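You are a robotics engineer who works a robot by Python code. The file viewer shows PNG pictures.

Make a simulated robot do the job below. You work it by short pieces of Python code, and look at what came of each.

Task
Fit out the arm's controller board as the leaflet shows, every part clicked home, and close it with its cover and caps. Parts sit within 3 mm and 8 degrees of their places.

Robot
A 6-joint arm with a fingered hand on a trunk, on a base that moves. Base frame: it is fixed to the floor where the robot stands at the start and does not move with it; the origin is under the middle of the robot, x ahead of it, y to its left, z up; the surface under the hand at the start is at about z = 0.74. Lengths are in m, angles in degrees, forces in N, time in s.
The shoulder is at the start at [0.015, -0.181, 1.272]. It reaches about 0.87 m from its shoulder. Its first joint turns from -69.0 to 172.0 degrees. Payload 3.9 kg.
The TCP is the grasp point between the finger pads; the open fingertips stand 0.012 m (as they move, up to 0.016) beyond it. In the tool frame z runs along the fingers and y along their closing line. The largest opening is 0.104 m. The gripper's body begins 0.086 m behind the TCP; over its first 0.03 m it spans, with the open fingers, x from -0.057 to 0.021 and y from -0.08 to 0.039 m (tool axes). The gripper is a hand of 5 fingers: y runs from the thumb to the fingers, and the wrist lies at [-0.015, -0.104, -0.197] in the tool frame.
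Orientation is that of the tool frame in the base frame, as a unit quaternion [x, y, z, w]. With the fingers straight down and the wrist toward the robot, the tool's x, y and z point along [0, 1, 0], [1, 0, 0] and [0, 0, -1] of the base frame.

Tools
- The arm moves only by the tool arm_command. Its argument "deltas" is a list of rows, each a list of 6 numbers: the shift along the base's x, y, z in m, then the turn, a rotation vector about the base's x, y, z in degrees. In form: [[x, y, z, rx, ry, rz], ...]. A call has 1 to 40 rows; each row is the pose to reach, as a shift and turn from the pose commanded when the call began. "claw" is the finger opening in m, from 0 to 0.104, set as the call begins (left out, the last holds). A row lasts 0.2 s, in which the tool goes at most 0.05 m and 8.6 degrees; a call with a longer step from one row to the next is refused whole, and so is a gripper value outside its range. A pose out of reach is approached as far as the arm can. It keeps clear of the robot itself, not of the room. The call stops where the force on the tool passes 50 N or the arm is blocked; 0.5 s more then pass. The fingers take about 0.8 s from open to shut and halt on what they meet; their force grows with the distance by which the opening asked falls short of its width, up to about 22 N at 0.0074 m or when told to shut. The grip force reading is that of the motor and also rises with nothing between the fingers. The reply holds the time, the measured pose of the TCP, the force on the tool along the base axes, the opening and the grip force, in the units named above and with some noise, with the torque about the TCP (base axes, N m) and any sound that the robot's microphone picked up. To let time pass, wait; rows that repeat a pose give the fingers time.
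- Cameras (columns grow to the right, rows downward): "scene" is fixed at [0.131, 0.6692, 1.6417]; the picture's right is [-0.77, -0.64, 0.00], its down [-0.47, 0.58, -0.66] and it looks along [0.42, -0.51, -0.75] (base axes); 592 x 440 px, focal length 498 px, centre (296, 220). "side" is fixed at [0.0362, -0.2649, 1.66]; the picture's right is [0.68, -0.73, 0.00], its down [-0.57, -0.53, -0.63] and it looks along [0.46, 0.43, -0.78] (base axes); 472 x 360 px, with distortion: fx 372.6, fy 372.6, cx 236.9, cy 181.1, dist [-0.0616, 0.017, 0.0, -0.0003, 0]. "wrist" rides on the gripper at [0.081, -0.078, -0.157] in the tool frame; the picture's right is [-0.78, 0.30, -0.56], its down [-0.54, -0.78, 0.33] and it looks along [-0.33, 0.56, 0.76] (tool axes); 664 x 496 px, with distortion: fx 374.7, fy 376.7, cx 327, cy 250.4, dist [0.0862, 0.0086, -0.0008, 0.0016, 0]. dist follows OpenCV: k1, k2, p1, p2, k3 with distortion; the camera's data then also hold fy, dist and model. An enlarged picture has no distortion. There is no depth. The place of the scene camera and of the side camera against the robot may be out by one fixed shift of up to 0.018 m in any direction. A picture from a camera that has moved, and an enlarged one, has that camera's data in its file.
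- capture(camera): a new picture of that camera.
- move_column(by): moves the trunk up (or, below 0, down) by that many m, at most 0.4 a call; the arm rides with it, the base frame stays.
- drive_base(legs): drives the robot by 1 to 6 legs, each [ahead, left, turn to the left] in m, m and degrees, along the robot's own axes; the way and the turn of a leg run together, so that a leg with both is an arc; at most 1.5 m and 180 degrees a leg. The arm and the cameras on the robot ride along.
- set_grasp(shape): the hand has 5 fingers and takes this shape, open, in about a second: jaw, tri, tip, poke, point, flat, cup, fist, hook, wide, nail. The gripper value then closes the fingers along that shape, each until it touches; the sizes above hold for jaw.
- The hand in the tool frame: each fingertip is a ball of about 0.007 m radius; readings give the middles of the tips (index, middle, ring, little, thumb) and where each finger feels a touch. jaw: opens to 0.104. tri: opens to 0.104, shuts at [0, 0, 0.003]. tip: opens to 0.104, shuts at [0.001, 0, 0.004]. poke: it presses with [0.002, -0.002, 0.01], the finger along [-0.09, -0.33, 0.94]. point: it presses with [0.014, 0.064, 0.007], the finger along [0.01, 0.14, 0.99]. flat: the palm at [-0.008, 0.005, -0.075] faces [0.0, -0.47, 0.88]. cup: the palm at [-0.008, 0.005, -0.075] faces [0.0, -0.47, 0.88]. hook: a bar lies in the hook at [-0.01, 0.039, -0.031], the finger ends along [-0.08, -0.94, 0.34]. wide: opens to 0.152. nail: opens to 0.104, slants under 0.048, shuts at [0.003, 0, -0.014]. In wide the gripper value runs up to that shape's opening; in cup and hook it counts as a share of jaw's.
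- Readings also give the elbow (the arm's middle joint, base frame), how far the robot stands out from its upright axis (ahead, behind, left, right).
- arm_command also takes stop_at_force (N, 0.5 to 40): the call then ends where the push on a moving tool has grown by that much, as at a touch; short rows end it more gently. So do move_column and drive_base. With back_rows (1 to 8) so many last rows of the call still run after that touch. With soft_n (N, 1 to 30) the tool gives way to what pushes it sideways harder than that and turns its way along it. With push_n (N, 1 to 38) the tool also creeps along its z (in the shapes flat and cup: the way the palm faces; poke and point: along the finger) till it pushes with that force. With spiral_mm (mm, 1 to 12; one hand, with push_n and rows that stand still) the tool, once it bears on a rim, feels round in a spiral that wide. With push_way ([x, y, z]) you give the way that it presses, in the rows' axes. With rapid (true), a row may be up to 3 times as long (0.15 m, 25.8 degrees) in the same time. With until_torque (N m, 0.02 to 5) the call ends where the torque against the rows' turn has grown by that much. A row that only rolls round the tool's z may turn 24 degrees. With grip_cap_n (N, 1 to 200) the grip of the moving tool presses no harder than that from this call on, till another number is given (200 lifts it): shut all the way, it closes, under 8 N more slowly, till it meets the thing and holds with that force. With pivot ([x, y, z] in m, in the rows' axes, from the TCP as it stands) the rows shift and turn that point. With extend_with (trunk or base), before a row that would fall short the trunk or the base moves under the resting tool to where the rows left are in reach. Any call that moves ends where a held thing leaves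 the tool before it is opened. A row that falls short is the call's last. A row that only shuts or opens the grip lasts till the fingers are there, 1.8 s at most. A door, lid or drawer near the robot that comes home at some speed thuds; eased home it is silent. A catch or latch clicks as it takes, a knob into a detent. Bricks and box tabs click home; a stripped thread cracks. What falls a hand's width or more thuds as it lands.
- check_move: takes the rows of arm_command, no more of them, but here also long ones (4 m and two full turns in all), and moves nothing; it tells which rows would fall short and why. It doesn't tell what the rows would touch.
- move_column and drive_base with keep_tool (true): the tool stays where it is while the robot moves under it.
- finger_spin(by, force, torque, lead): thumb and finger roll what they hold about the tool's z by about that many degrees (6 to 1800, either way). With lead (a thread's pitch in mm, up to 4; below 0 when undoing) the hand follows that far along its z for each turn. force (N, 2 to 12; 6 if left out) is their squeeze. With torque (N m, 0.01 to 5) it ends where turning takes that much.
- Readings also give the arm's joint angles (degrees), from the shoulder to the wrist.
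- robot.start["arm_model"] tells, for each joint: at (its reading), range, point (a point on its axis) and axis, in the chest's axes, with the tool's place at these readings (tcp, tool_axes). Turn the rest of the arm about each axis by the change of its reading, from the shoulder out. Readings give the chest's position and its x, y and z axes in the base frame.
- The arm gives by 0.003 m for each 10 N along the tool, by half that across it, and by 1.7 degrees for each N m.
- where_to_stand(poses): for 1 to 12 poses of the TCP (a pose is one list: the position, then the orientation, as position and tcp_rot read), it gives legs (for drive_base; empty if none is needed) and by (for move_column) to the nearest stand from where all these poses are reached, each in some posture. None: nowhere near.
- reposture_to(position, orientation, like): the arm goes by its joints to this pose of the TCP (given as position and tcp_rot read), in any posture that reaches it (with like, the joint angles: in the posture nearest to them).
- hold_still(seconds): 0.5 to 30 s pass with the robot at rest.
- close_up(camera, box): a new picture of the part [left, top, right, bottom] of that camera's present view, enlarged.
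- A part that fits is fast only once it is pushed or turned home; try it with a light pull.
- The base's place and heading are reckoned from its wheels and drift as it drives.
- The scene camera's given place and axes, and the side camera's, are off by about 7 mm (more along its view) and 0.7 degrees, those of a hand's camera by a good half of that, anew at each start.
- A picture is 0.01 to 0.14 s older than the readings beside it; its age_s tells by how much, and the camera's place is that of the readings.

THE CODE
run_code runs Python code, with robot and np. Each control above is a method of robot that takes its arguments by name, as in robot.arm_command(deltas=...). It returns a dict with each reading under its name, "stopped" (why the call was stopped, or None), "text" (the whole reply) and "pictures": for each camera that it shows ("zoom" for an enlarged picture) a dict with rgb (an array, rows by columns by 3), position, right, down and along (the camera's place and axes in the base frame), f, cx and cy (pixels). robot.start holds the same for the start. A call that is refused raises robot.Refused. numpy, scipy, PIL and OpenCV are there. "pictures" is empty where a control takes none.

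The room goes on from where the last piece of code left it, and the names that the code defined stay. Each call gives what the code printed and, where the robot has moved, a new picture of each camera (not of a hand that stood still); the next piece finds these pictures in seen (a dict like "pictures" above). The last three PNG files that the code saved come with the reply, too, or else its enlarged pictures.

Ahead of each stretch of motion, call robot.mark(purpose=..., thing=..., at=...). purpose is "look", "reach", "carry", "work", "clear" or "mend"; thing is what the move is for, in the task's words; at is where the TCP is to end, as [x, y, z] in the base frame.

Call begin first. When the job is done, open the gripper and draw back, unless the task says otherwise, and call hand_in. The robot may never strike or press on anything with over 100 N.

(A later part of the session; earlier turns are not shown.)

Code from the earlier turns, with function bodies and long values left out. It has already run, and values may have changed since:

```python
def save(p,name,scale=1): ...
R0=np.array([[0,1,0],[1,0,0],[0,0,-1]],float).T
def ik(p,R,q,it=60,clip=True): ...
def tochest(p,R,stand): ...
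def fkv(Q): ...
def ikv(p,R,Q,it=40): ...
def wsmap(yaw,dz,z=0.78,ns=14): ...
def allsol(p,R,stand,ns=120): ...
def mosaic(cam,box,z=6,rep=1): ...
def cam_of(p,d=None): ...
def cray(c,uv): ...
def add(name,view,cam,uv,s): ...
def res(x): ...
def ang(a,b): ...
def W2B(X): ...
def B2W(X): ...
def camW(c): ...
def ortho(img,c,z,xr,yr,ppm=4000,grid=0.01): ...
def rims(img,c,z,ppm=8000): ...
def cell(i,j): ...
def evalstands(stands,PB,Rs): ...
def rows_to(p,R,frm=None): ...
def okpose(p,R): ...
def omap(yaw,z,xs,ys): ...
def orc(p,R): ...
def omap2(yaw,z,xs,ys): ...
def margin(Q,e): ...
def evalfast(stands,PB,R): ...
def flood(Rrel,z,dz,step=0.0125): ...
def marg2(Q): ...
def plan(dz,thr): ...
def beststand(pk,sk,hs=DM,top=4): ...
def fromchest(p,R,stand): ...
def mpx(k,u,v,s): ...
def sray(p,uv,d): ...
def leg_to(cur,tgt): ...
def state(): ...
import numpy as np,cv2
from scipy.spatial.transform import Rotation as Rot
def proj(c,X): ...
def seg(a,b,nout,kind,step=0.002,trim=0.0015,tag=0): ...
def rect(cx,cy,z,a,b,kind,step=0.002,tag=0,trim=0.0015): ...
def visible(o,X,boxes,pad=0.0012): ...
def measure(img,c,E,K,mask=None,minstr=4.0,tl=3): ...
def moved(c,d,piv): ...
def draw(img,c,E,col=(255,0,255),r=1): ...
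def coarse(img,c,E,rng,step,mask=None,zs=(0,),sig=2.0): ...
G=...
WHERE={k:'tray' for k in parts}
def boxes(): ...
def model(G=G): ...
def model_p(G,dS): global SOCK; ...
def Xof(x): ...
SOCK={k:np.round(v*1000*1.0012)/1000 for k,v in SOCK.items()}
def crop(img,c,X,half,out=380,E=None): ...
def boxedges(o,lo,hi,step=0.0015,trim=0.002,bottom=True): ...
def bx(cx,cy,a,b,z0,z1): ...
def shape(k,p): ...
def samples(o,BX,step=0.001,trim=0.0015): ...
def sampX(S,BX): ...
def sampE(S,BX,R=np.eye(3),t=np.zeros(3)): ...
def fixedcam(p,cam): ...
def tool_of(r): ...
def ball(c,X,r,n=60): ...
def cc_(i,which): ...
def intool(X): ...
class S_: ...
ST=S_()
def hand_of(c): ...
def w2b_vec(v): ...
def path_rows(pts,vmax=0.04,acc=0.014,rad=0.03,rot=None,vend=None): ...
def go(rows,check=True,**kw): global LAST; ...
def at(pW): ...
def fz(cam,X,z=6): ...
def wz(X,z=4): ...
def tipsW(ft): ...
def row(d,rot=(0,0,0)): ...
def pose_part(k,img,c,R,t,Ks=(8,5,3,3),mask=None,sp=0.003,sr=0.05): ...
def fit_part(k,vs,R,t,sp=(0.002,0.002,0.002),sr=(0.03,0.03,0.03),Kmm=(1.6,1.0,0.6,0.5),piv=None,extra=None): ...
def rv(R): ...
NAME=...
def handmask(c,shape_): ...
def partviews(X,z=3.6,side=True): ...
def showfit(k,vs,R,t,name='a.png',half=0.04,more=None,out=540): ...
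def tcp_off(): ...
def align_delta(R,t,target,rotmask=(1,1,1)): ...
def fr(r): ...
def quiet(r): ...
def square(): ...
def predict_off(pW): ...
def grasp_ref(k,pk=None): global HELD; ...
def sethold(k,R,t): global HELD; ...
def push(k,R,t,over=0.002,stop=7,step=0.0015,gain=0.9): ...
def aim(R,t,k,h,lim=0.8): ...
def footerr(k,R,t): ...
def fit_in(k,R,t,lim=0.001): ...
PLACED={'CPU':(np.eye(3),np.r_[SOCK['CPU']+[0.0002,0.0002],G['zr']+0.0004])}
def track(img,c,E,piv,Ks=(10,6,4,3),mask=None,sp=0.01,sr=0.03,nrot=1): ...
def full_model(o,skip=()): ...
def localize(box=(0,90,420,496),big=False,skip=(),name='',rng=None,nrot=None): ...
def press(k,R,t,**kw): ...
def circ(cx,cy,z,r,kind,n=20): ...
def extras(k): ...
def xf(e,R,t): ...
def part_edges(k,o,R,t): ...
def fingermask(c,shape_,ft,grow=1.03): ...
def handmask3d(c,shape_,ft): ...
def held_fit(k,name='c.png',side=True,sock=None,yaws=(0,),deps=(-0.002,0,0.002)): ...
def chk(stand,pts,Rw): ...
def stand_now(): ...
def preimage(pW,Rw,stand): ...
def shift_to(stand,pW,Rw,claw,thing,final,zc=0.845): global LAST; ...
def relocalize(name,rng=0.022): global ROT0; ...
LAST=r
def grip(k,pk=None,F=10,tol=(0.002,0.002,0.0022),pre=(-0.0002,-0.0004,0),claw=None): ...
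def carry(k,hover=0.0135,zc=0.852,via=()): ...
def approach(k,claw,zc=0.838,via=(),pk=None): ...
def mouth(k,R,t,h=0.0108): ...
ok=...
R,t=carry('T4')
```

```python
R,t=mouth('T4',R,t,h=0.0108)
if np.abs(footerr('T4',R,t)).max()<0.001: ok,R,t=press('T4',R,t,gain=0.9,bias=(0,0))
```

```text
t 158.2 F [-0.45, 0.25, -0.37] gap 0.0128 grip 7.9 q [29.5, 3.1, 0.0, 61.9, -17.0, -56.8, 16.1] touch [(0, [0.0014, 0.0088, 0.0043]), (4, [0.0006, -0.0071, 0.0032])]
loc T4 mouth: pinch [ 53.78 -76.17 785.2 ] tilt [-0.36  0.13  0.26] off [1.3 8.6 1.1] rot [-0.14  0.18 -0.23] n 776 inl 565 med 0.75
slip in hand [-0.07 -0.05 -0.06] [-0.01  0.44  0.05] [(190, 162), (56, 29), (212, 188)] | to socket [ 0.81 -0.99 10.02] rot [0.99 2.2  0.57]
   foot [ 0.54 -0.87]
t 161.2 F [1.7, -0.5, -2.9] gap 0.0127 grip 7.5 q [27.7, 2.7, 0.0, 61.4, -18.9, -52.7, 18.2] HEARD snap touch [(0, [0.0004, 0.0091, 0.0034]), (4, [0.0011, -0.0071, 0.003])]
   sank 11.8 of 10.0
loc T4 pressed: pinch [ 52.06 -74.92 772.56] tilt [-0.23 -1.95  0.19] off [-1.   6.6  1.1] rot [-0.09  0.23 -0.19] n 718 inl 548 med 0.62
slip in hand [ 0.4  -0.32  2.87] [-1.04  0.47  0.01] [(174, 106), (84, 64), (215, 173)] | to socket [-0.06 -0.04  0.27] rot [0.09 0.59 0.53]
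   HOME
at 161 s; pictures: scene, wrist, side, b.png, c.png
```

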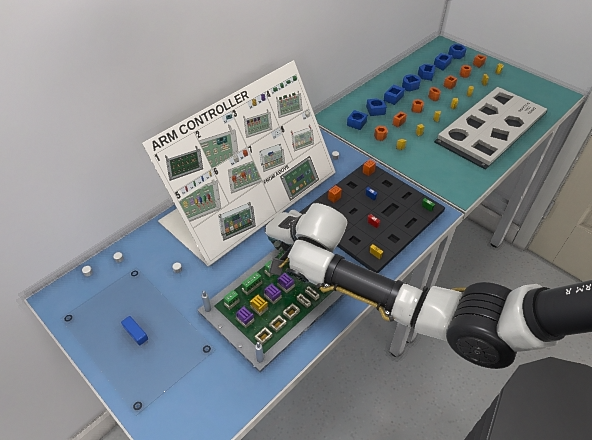

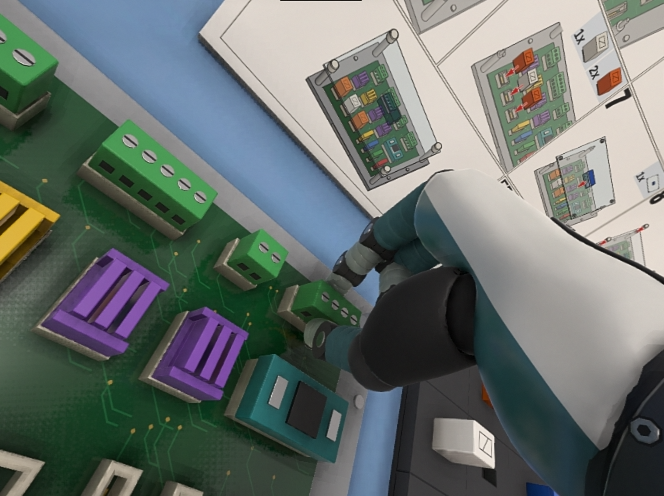

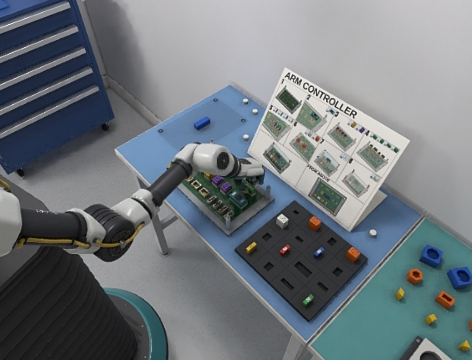

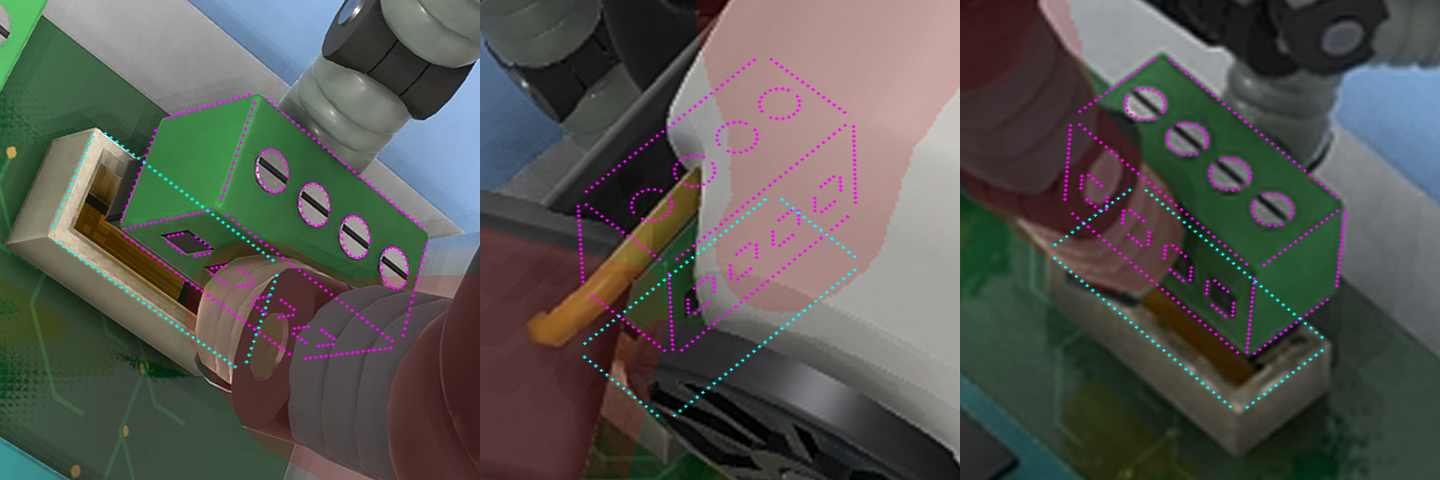

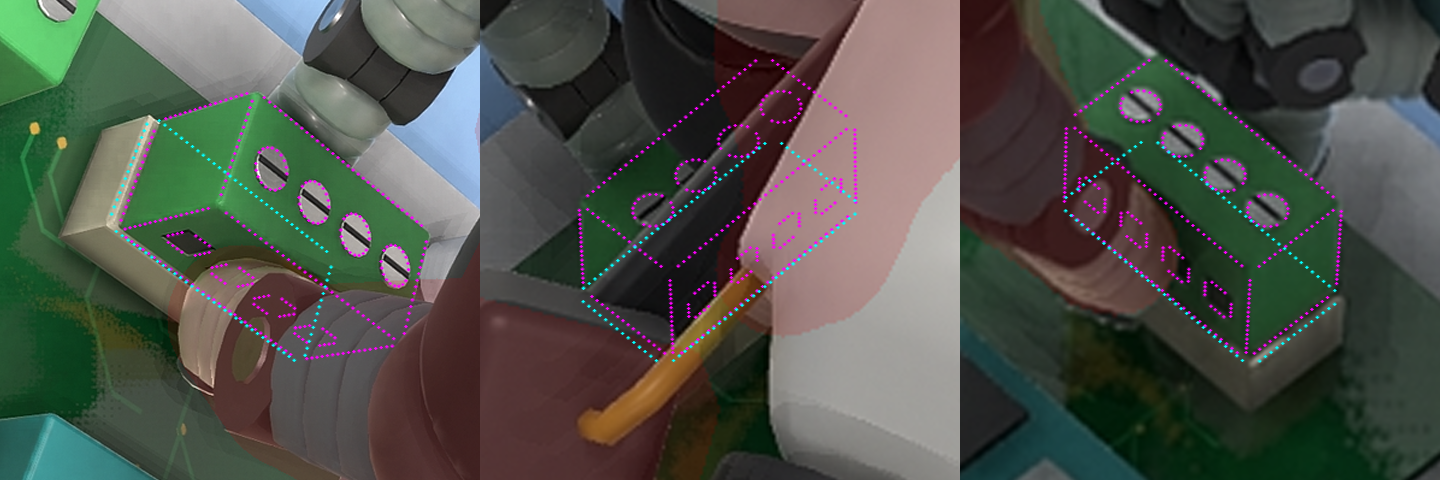

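```python
RT0=R0.copy()
approach('Fr',0.026);grip('Fr',F=9,claw=0.039,tol=(0.002,0.0013,0.0022));R,t=carry('Fr')
```

```text
t 165.1 F [0.2, 0.2, -0.6] gap 0.0267 grip 0.1 q [5.6, 37.4, 0.0, 83.9, 28.2, -53.3, 14.8]
loc Fr hover: pinch [ -20.22 -286.49  793.1 ] tilt [-0.1  -0.28 -0.13] off [0.  7.3 2.2] rot [-0.05  0.12 -0.21] n 622 inl 526 med 0.31
   err [-0.41 -0.39  2.14]
t 166.6 F [0.02, 0.12, 0.07] gap 0.0379 grip 0.0 q [7.1, 34.7, 0.0, 78.7, 27.2, -50.0, 11.9]
loc Fr down: pinch [ -19.41 -285.81  766.66] tilt [-0.05 -0.03 -0.11] off [0.3 7.6 2.2] rot [-0.13  0.09 -0.19] n 536 inl 446 med 0.30
   err [0.4  0.29 0.09]
t 168.4 F [0.14, 0.16, 0.09] gap 0.0245 grip 8.8 q [7.0, 34.7, 0.0, 78.7, 27.2, -50.0, 11.9] touch [(0, [0.0004, 0.0124, 0.0044]), (4, [0.0001, -0.0149, 0.0031])]
loc Fr held: pinch [ -19.52 -285.85  766.59] tilt [-0.05  0.   -0.12] off [0.3 7.6 2.2] rot [-0.13  0.09 -0.18] n 546 inl 446 med 0.36
in pocket: shift [-0.59  0.03  0.18] rot [-0.58 -0.02  0.19] [(110, 105), (124, 108)] in hand [-0.21 -0.88 11.35]
t 171.3 F [0.27, 0.36, -0.01] gap 0.0244 grip 9.0 q [8.2, 8.5, 0.0, 93.8, -1.8, -65.3, 17.5] touch [(0, [0.0001, 0.0133, 0.004]), (4, [0.0, -0.0149, 0.0023])]
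loc Fr over: pinch [-49.82 -96.09 786.78] tilt [ 0.17  0.3  -0.19] off [0.2 6.9 1.4] rot [-0.18  0.12 -0.27] n 920 inl 764 med 0.34
slip in hand [-0.21  0.05  0.21] [-0.29  0.57 -0.16] [(112, 80), (83, 54), (82, 66)] | to socket [-0.97  0.78 12.95] rot [-0.64  0.85 -0.03]
   foot [-1.07  0.7 ]
at 171 s; pictures: scene, wrist, side, a.png, b.png
```

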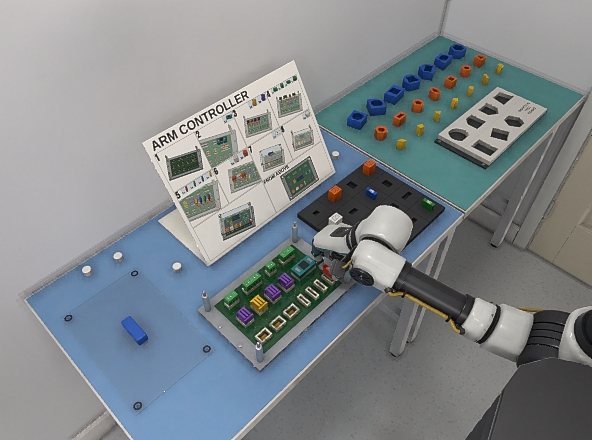

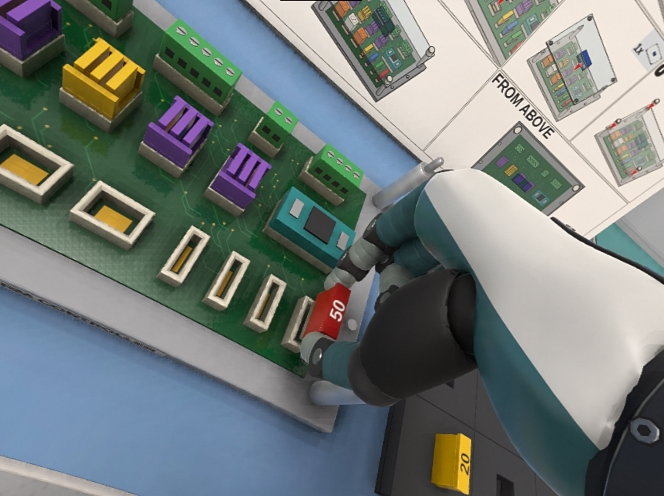

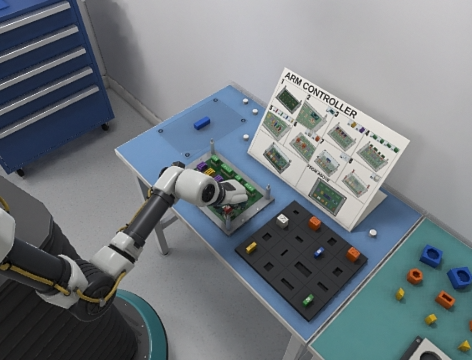

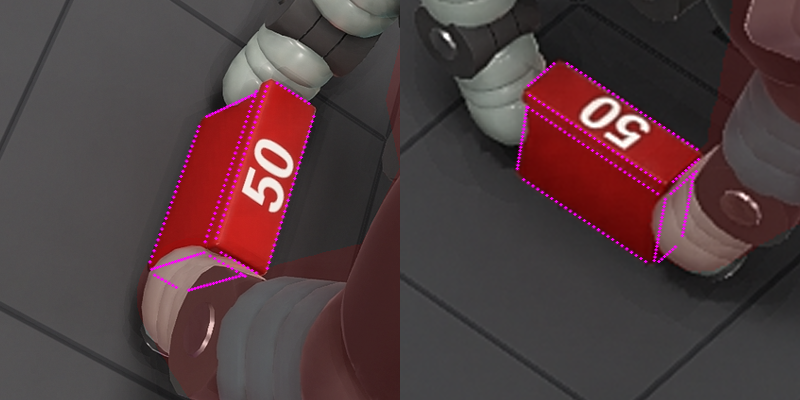

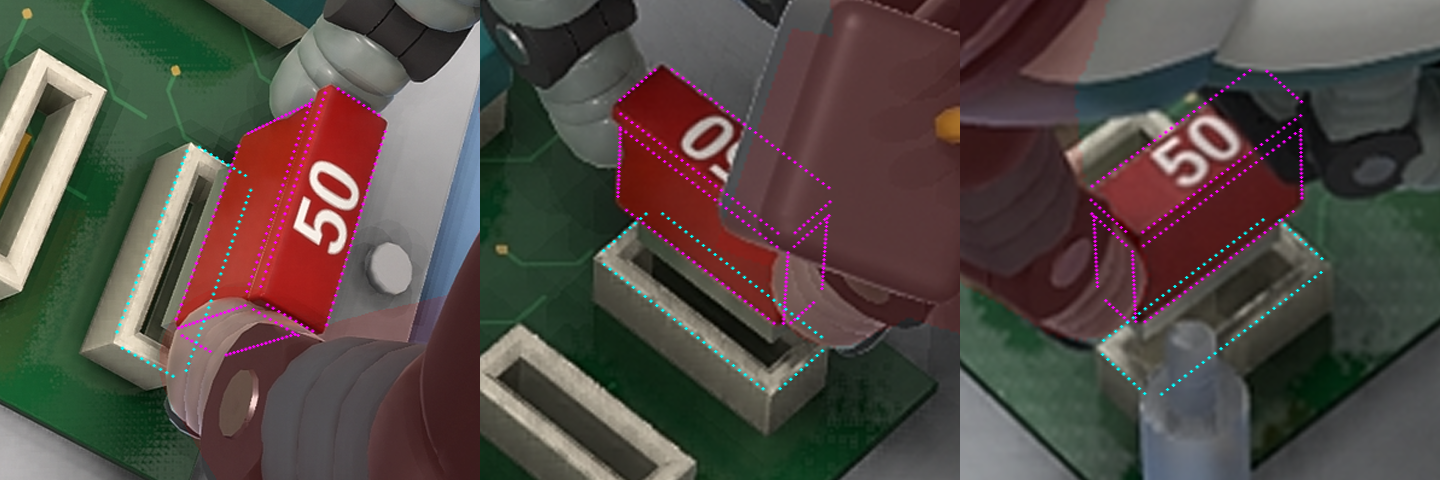

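```python
ok,R,t=press('Fr',R,t,gain=0.85,bias=(0,0))
```

```text
t 174.7 F [1.1, 0.3, -2.7] gap 0.0226 grip 8.8 q [8.0, 8.4, 0.0, 91.6, -2.0, -62.9, 17.6] touch [(0, [-0.0001, 0.0129, 0.004]), (4, [0.001, -0.0152, 0.0017])]
   sank 13.6 of 12.9
loc Fr pressed: pinch [-49.38 -97.22 773.46] tilt [ 0.12  0.34 -0.21] off [-1.   8.2  0.9] rot [-0.19  0.22 -0.24] n 856 inl 700 med 0.36
slip in hand [-3.27  0.63  1.65] [-1.45  5.18 -2.58] [(46, 35), (51, 42), (64, 42)] | to socket [-3.81  0.27  1.28] rot [-2.13  6.08 -2.62]
   NOT HOME
at 175 s; pictures: scene, wrist, side, c.png
```

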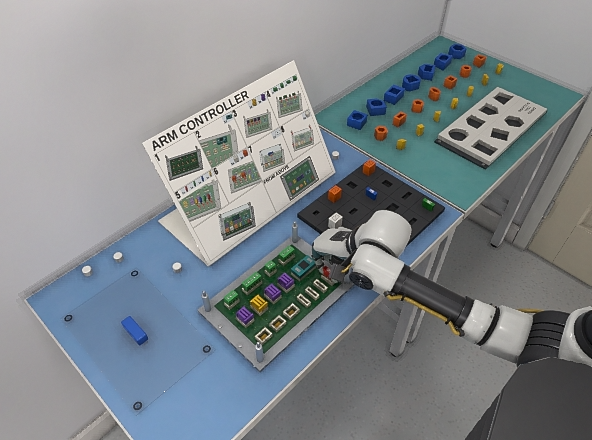

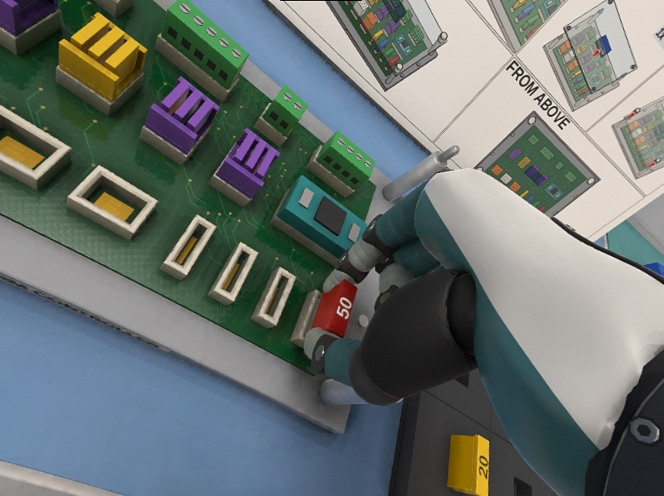

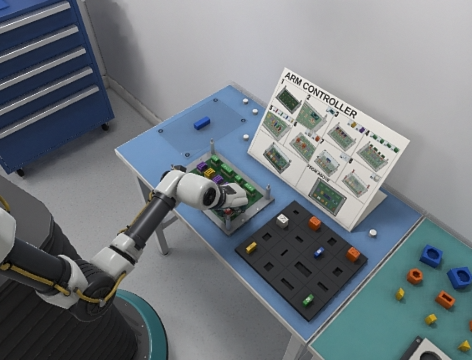

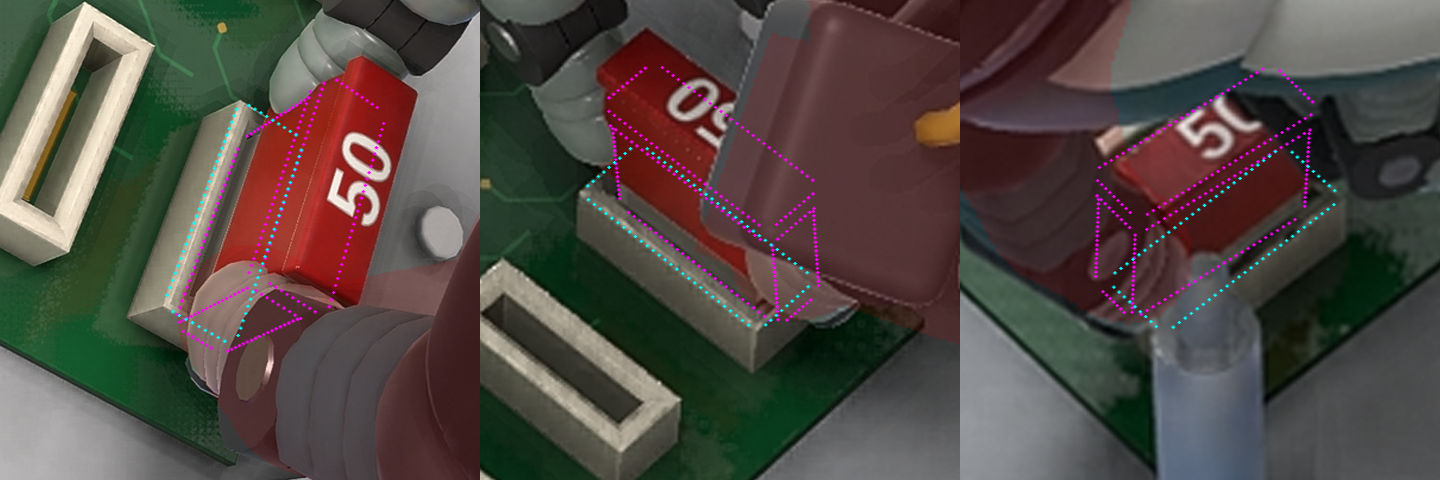

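```python
HELD=dict(k='Fr',R=ST.R.T@np.eye(3),t=ST.R.T@(np.r_[SOCK['Fr'],G['zr']+0.005]-ST.p))
R,t=held_fit('Fr','c.png',deps=(-0.001,0,0.001));print(HELD['t'],ST.R.T@(t-ST.p))
a=fz('scene',np.r_[-0.078,-0.126,0.81]);b=fz('side',np.r_[-0.078,-0.126,0.81])
save(np.hstack([crop(*a,np.r_[-0.07,-0.115,0.805],0.05,600)[0],crop(*b,np.r_[-0.07,-0.115,0.805],0.05,600)[0]]),'a.png')
```

```text
slip in hand [-1.23 -0.13  0.74] [-0.85  3.8  -0.69] [(106, 81), (52, 48), (69, 41)] | to socket [-1.23 -0.13  5.74] rot [-0.85  3.8  -0.69]
[ 0.0002 -0.0006  0.0058] [ 0.0001 -0.0018  0.005 ]
at 175 s; pictures: c.png, a.png
```

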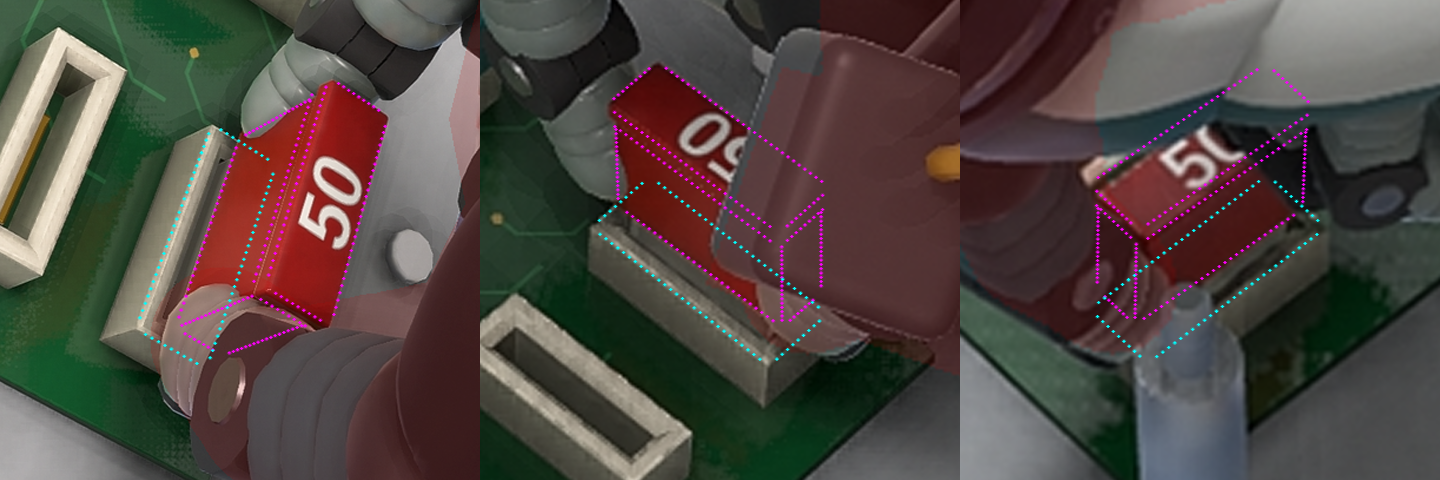

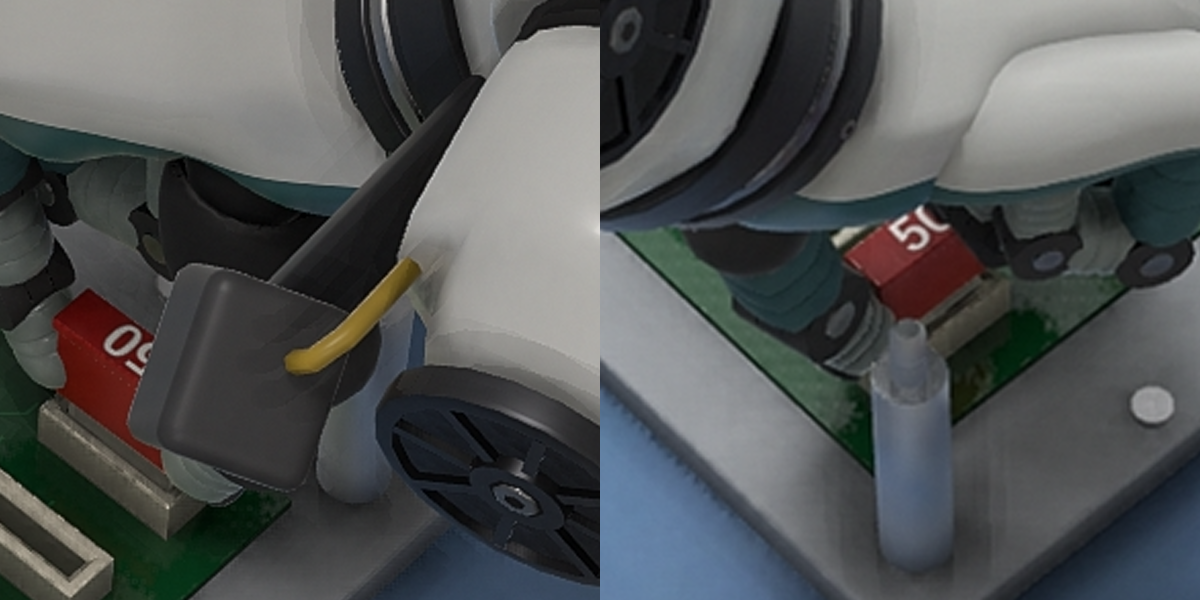

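```python
X=np.r_[SOCK['Fr'],G['zr']+0.002]
iw,cw=wz(X,6)
def avgfz(cam,X,n=4):
    a=[fz(cam,X) for _ in range(n)];return np.mean([q[0] for q in a],0).astype(np.uint8),a[0][1]
def gam(i,g=0.7,m=200): return (np.clip(i/m,0,1)**g*255).astype(np.uint8)
V=[(iw,cw),avgfz('scene',X),avgfz('side',X)]
plug=bx(0,0,23,4,-8,0);top=[];bot=[]
for i,c in V:
    o,c2=crop(gam(i),c,X,0.02,540);top.append(o)
    Ep=sampE(samples(R.T@(c[0]-t),[plug]),[plug],R,t)
    bot.append(draw(draw(draw(o,c2,Ep,(255,255,0)),c2,rect(*SOCK['Fr'],G['zr']-0.0013,0.0236,0.0046,1,0.001),(0,255,255)),c2,part_edges('Fr',c[0],R,t)))
save(np.vstack([np.hstack(top),np.hstack(bot)]),'a.png')
```

```text
at 175 s; pictures: a.png
```

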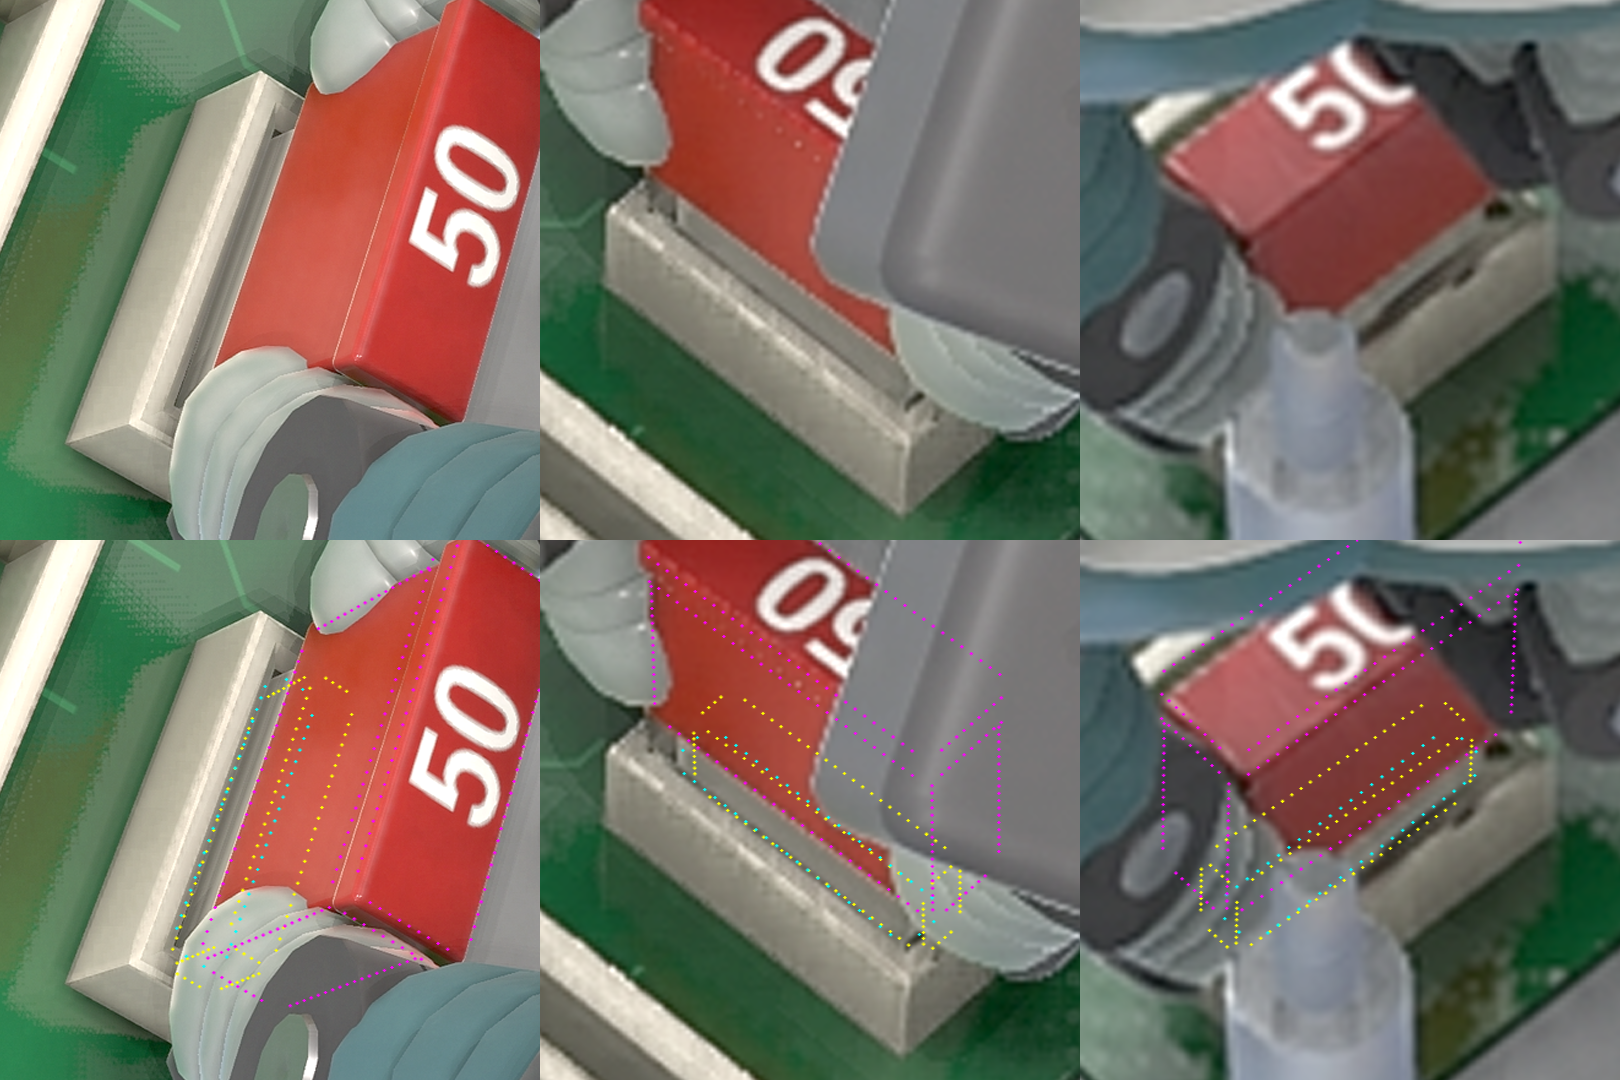

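```python
robot.mark(purpose='mend',thing=NAME['Fr'],at=at(np.r_[SOCK['Fr'],G['zr']+0.012]))
d=np.r_[SOCK['Fr']+[0.0003,-0.0003],G['zr']+0.0055+0.0125]-ST.p-[0,0,0.0012]
r=go([row([0,0,-0.001]),row([0,0,-0.001]),row(d*0.5),row(d),row(d)],claw=0.035)
HELD=dict(k='Fr',R=R0.T,t=R0.T@np.array([0,0,-0.0125]))
localize(name='Fr regrip');R,t=held_fit('Fr','b.png',deps=(-0.001,0,0.001))
```

```text
t 176.2 F [-0.2, -0.1, -0.1] gap 0.0344 grip 0.0 q [8.2, 8.7, 0.0, 92.6, -1.7, -64.1, 17.5]
loc Fr regrip: pinch [-48.42 -97.95 780.87] tilt [ 0.15  0.25 -0.19] off [-0.7  6.9  1.1] rot [-0.26  0.2  -0.23] n 869 inl 721 med 0.34
slip in hand [-2.11  1.03  0.4 ] [-2.    1.65  0.5 ] [(174, 120), (90, 77), (119, 92)] | to socket [-0.59  0.12  6.06] rot [-1.86  1.9   0.31]
at 176 s; pictures: scene, wrist, side, b.png
```

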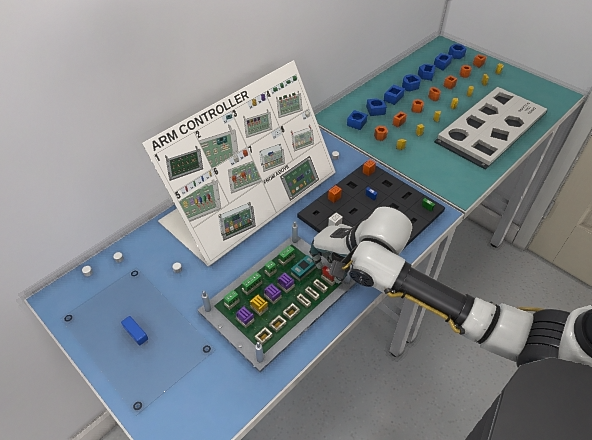

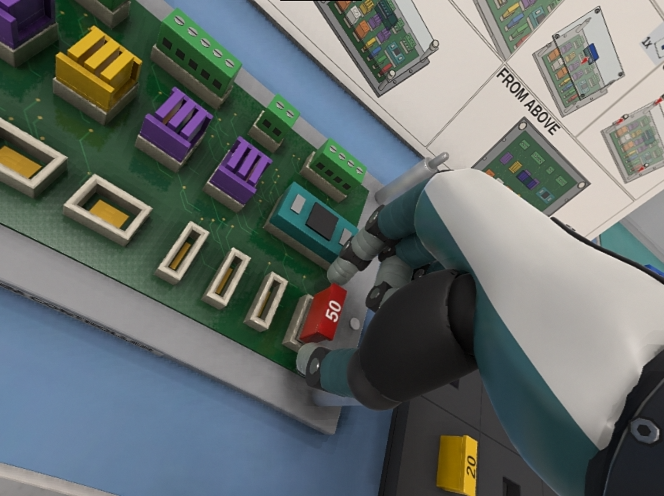

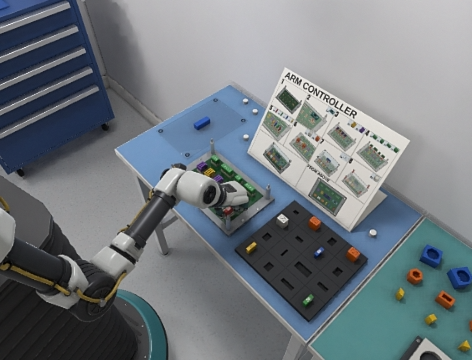

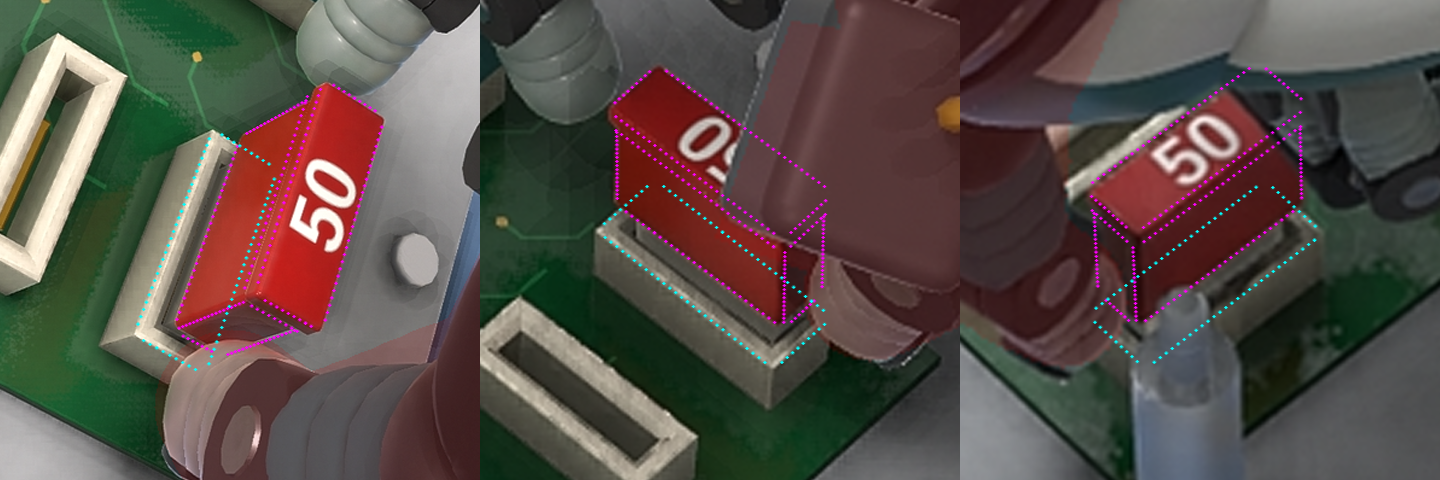

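```python
e=row([-0.0012,0.0007,0])
r=go([e]*3,claw=0.016,grip_cap_n=15)
zs=np.linspace(0.002,0.020,10)
robot.mark(purpose='work',thing=NAME['Fr'],at=at(np.r_[SOCK['Fr'],G['zr']+0.012]))
z0=LAST['position'][2]
r=go([row([-0.04*max(0,z-0.004),-0.04*max(0,z-0.004),-z]) for z in zs]+[row([-0.00064,-0.00064,-0.02])]*2,stop_at_force=26);print(z0-r['position'][2])
HELD=dict(k='Fr',R=R0.T,t=R0.T@np.array([0,0,-0.0095]))
localize(name='Fr pushed');R,t=held_fit('Fr','c.png',deps=(-0.003,0,0.003))
```

```text
t 177.4 F [1.31, -0.6, 0.28] gap 0.0236 grip 15.2 q [7.9, 8.6, 0.0, 92.9, -1.9, -64.1, 17.6] touch [(0, [-0.0001, 0.0141, 0.0038]), (4, [0.0, -0.014, 0.0032])]
t 179.9 F [0.37, -0.51, 13.64] gap 0.0248 grip 14.9 q [7.7, 8.4, 0.0, 90.7, -2.1, -61.2, 17.8] HEARD snap touch [(0, [-0.0001, 0.0138, 0.0021]), (4, [0.0004, -0.0138, 0.0027])]
0.010200000000000098
loc Fr pushed: pinch [-49.71 -97.41 769.96] tilt [ 0.2  -0.38 -0.19] off [0.9 7.  2.2] rot [-0.15  0.16 -0.18] n 806 inl 693 med 0.36
slip in hand [ 1.79  0.   -1.22] [ 5.26 -2.8   2.27] [(112, 91), (78, 58), (79, 51)] | to socket [ 2.14 -0.38 -3.46] rot [ 5.47 -3.16  2.07]
at 180 s; pictures: scene, wrist, side, c.png
```

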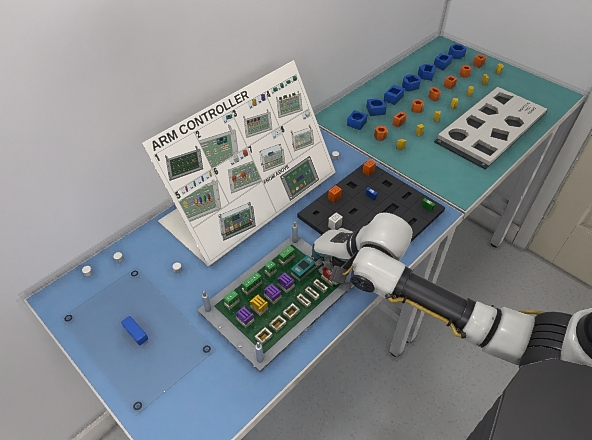

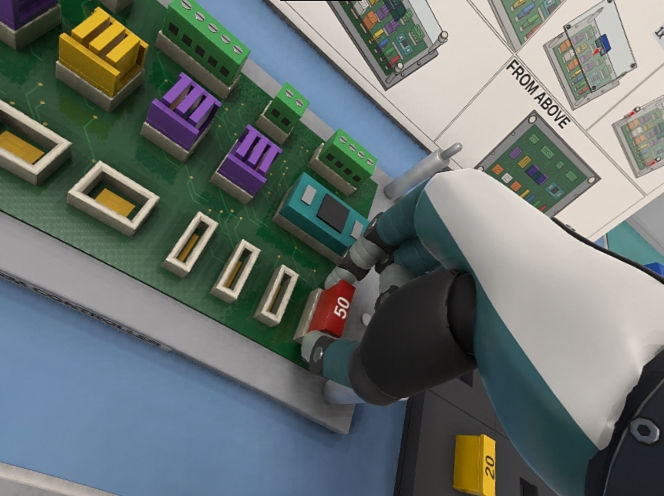

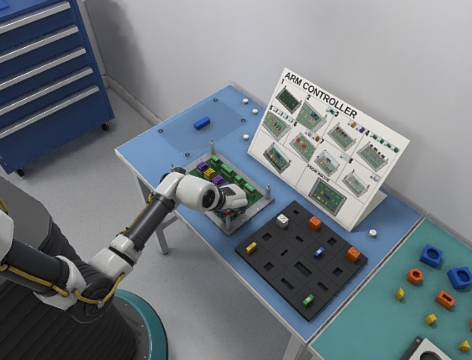

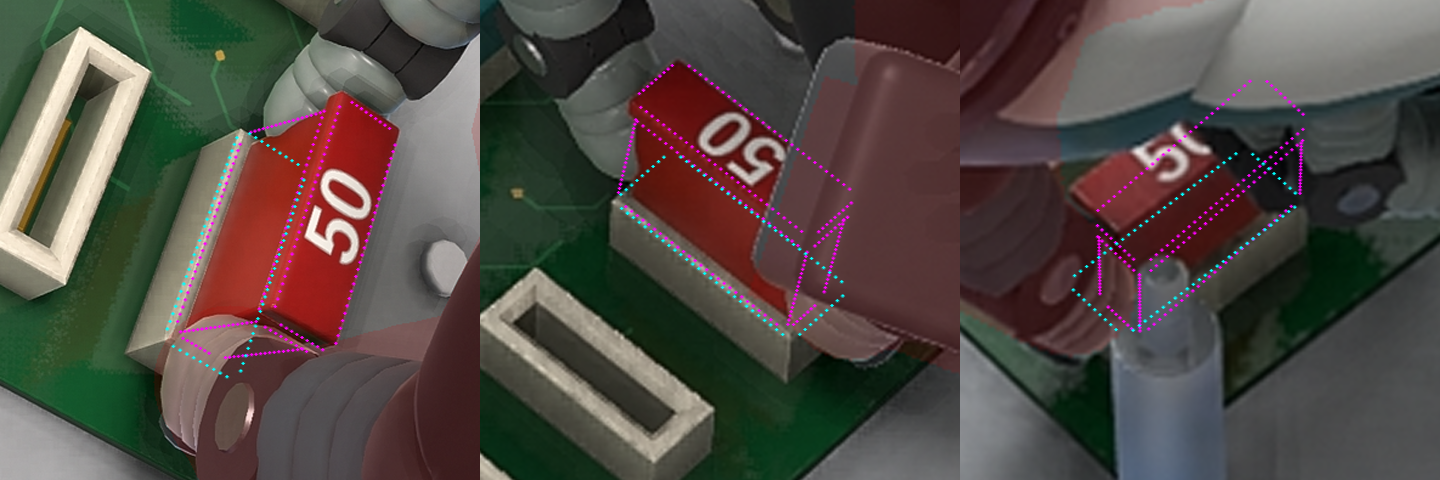

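```python
def ease(k):
    F=LAST.get('mean force',LAST['force'])[2];u=max(0.0,F*0.00062)
    go([row([0.0003,0.0003,u*0.55]),row([0.0006,0.0006,u]),row([0.0006,0.0006,u])])
def seated(k):
    global HELD
    localize(name=k+' eased')
    HELD=dict(k=k,R=ST.R.T,t=ST.R.T@(np.r_[SOCK[k],G['zr']+0.0005]-ST.p))
    R,t=held_fit(k,'c.png',deps=(0,0.002))
    ok=abs(t[2]-G['zr'])<0.0013
    if ok: WHERE[k]='board';PLACED[k]=(Rot.from_euler('z',rv(R)[2],degrees=True).as_matrix(),np.r_[np.clip(t[:2]-SOCK[k],-0.0003,0.0003)+SOCK[k],G['zr']+0.00045])
    print('   FLUSH' if ok else '   NOT FLUSH');return ok
ease('Fr');seated('Fr')
```

```text
t 180.8 F [1.6, -2.5, 2.7] gap 0.0248 grip 14.8 q [7.8, 8.2, 0.0, 91.2, -2.4, -62.1, 17.7] touch [(0, [0.0004, 0.0134, 0.0028]), (4, [0.0001, -0.014, 0.0018])]
loc Fr eased: pinch [-49.98 -96.76 771.07] tilt [ 0.12  0.05 -0.22] off [-0.9  7.6  3.2] rot [-0.15  0.15 -0.27] n 820 inl 692 med 0.35
slip in hand [-0.59 -0.18 -0.33] [-1.75  1.59 -0.51] [(138, 98), (70, 64), (80, 49)] | to socket [-0.59 -0.18  0.17] rot [-1.75  1.59 -0.51]
   FLUSH
at 181 s; pictures: scene, wrist, side, c.png
```

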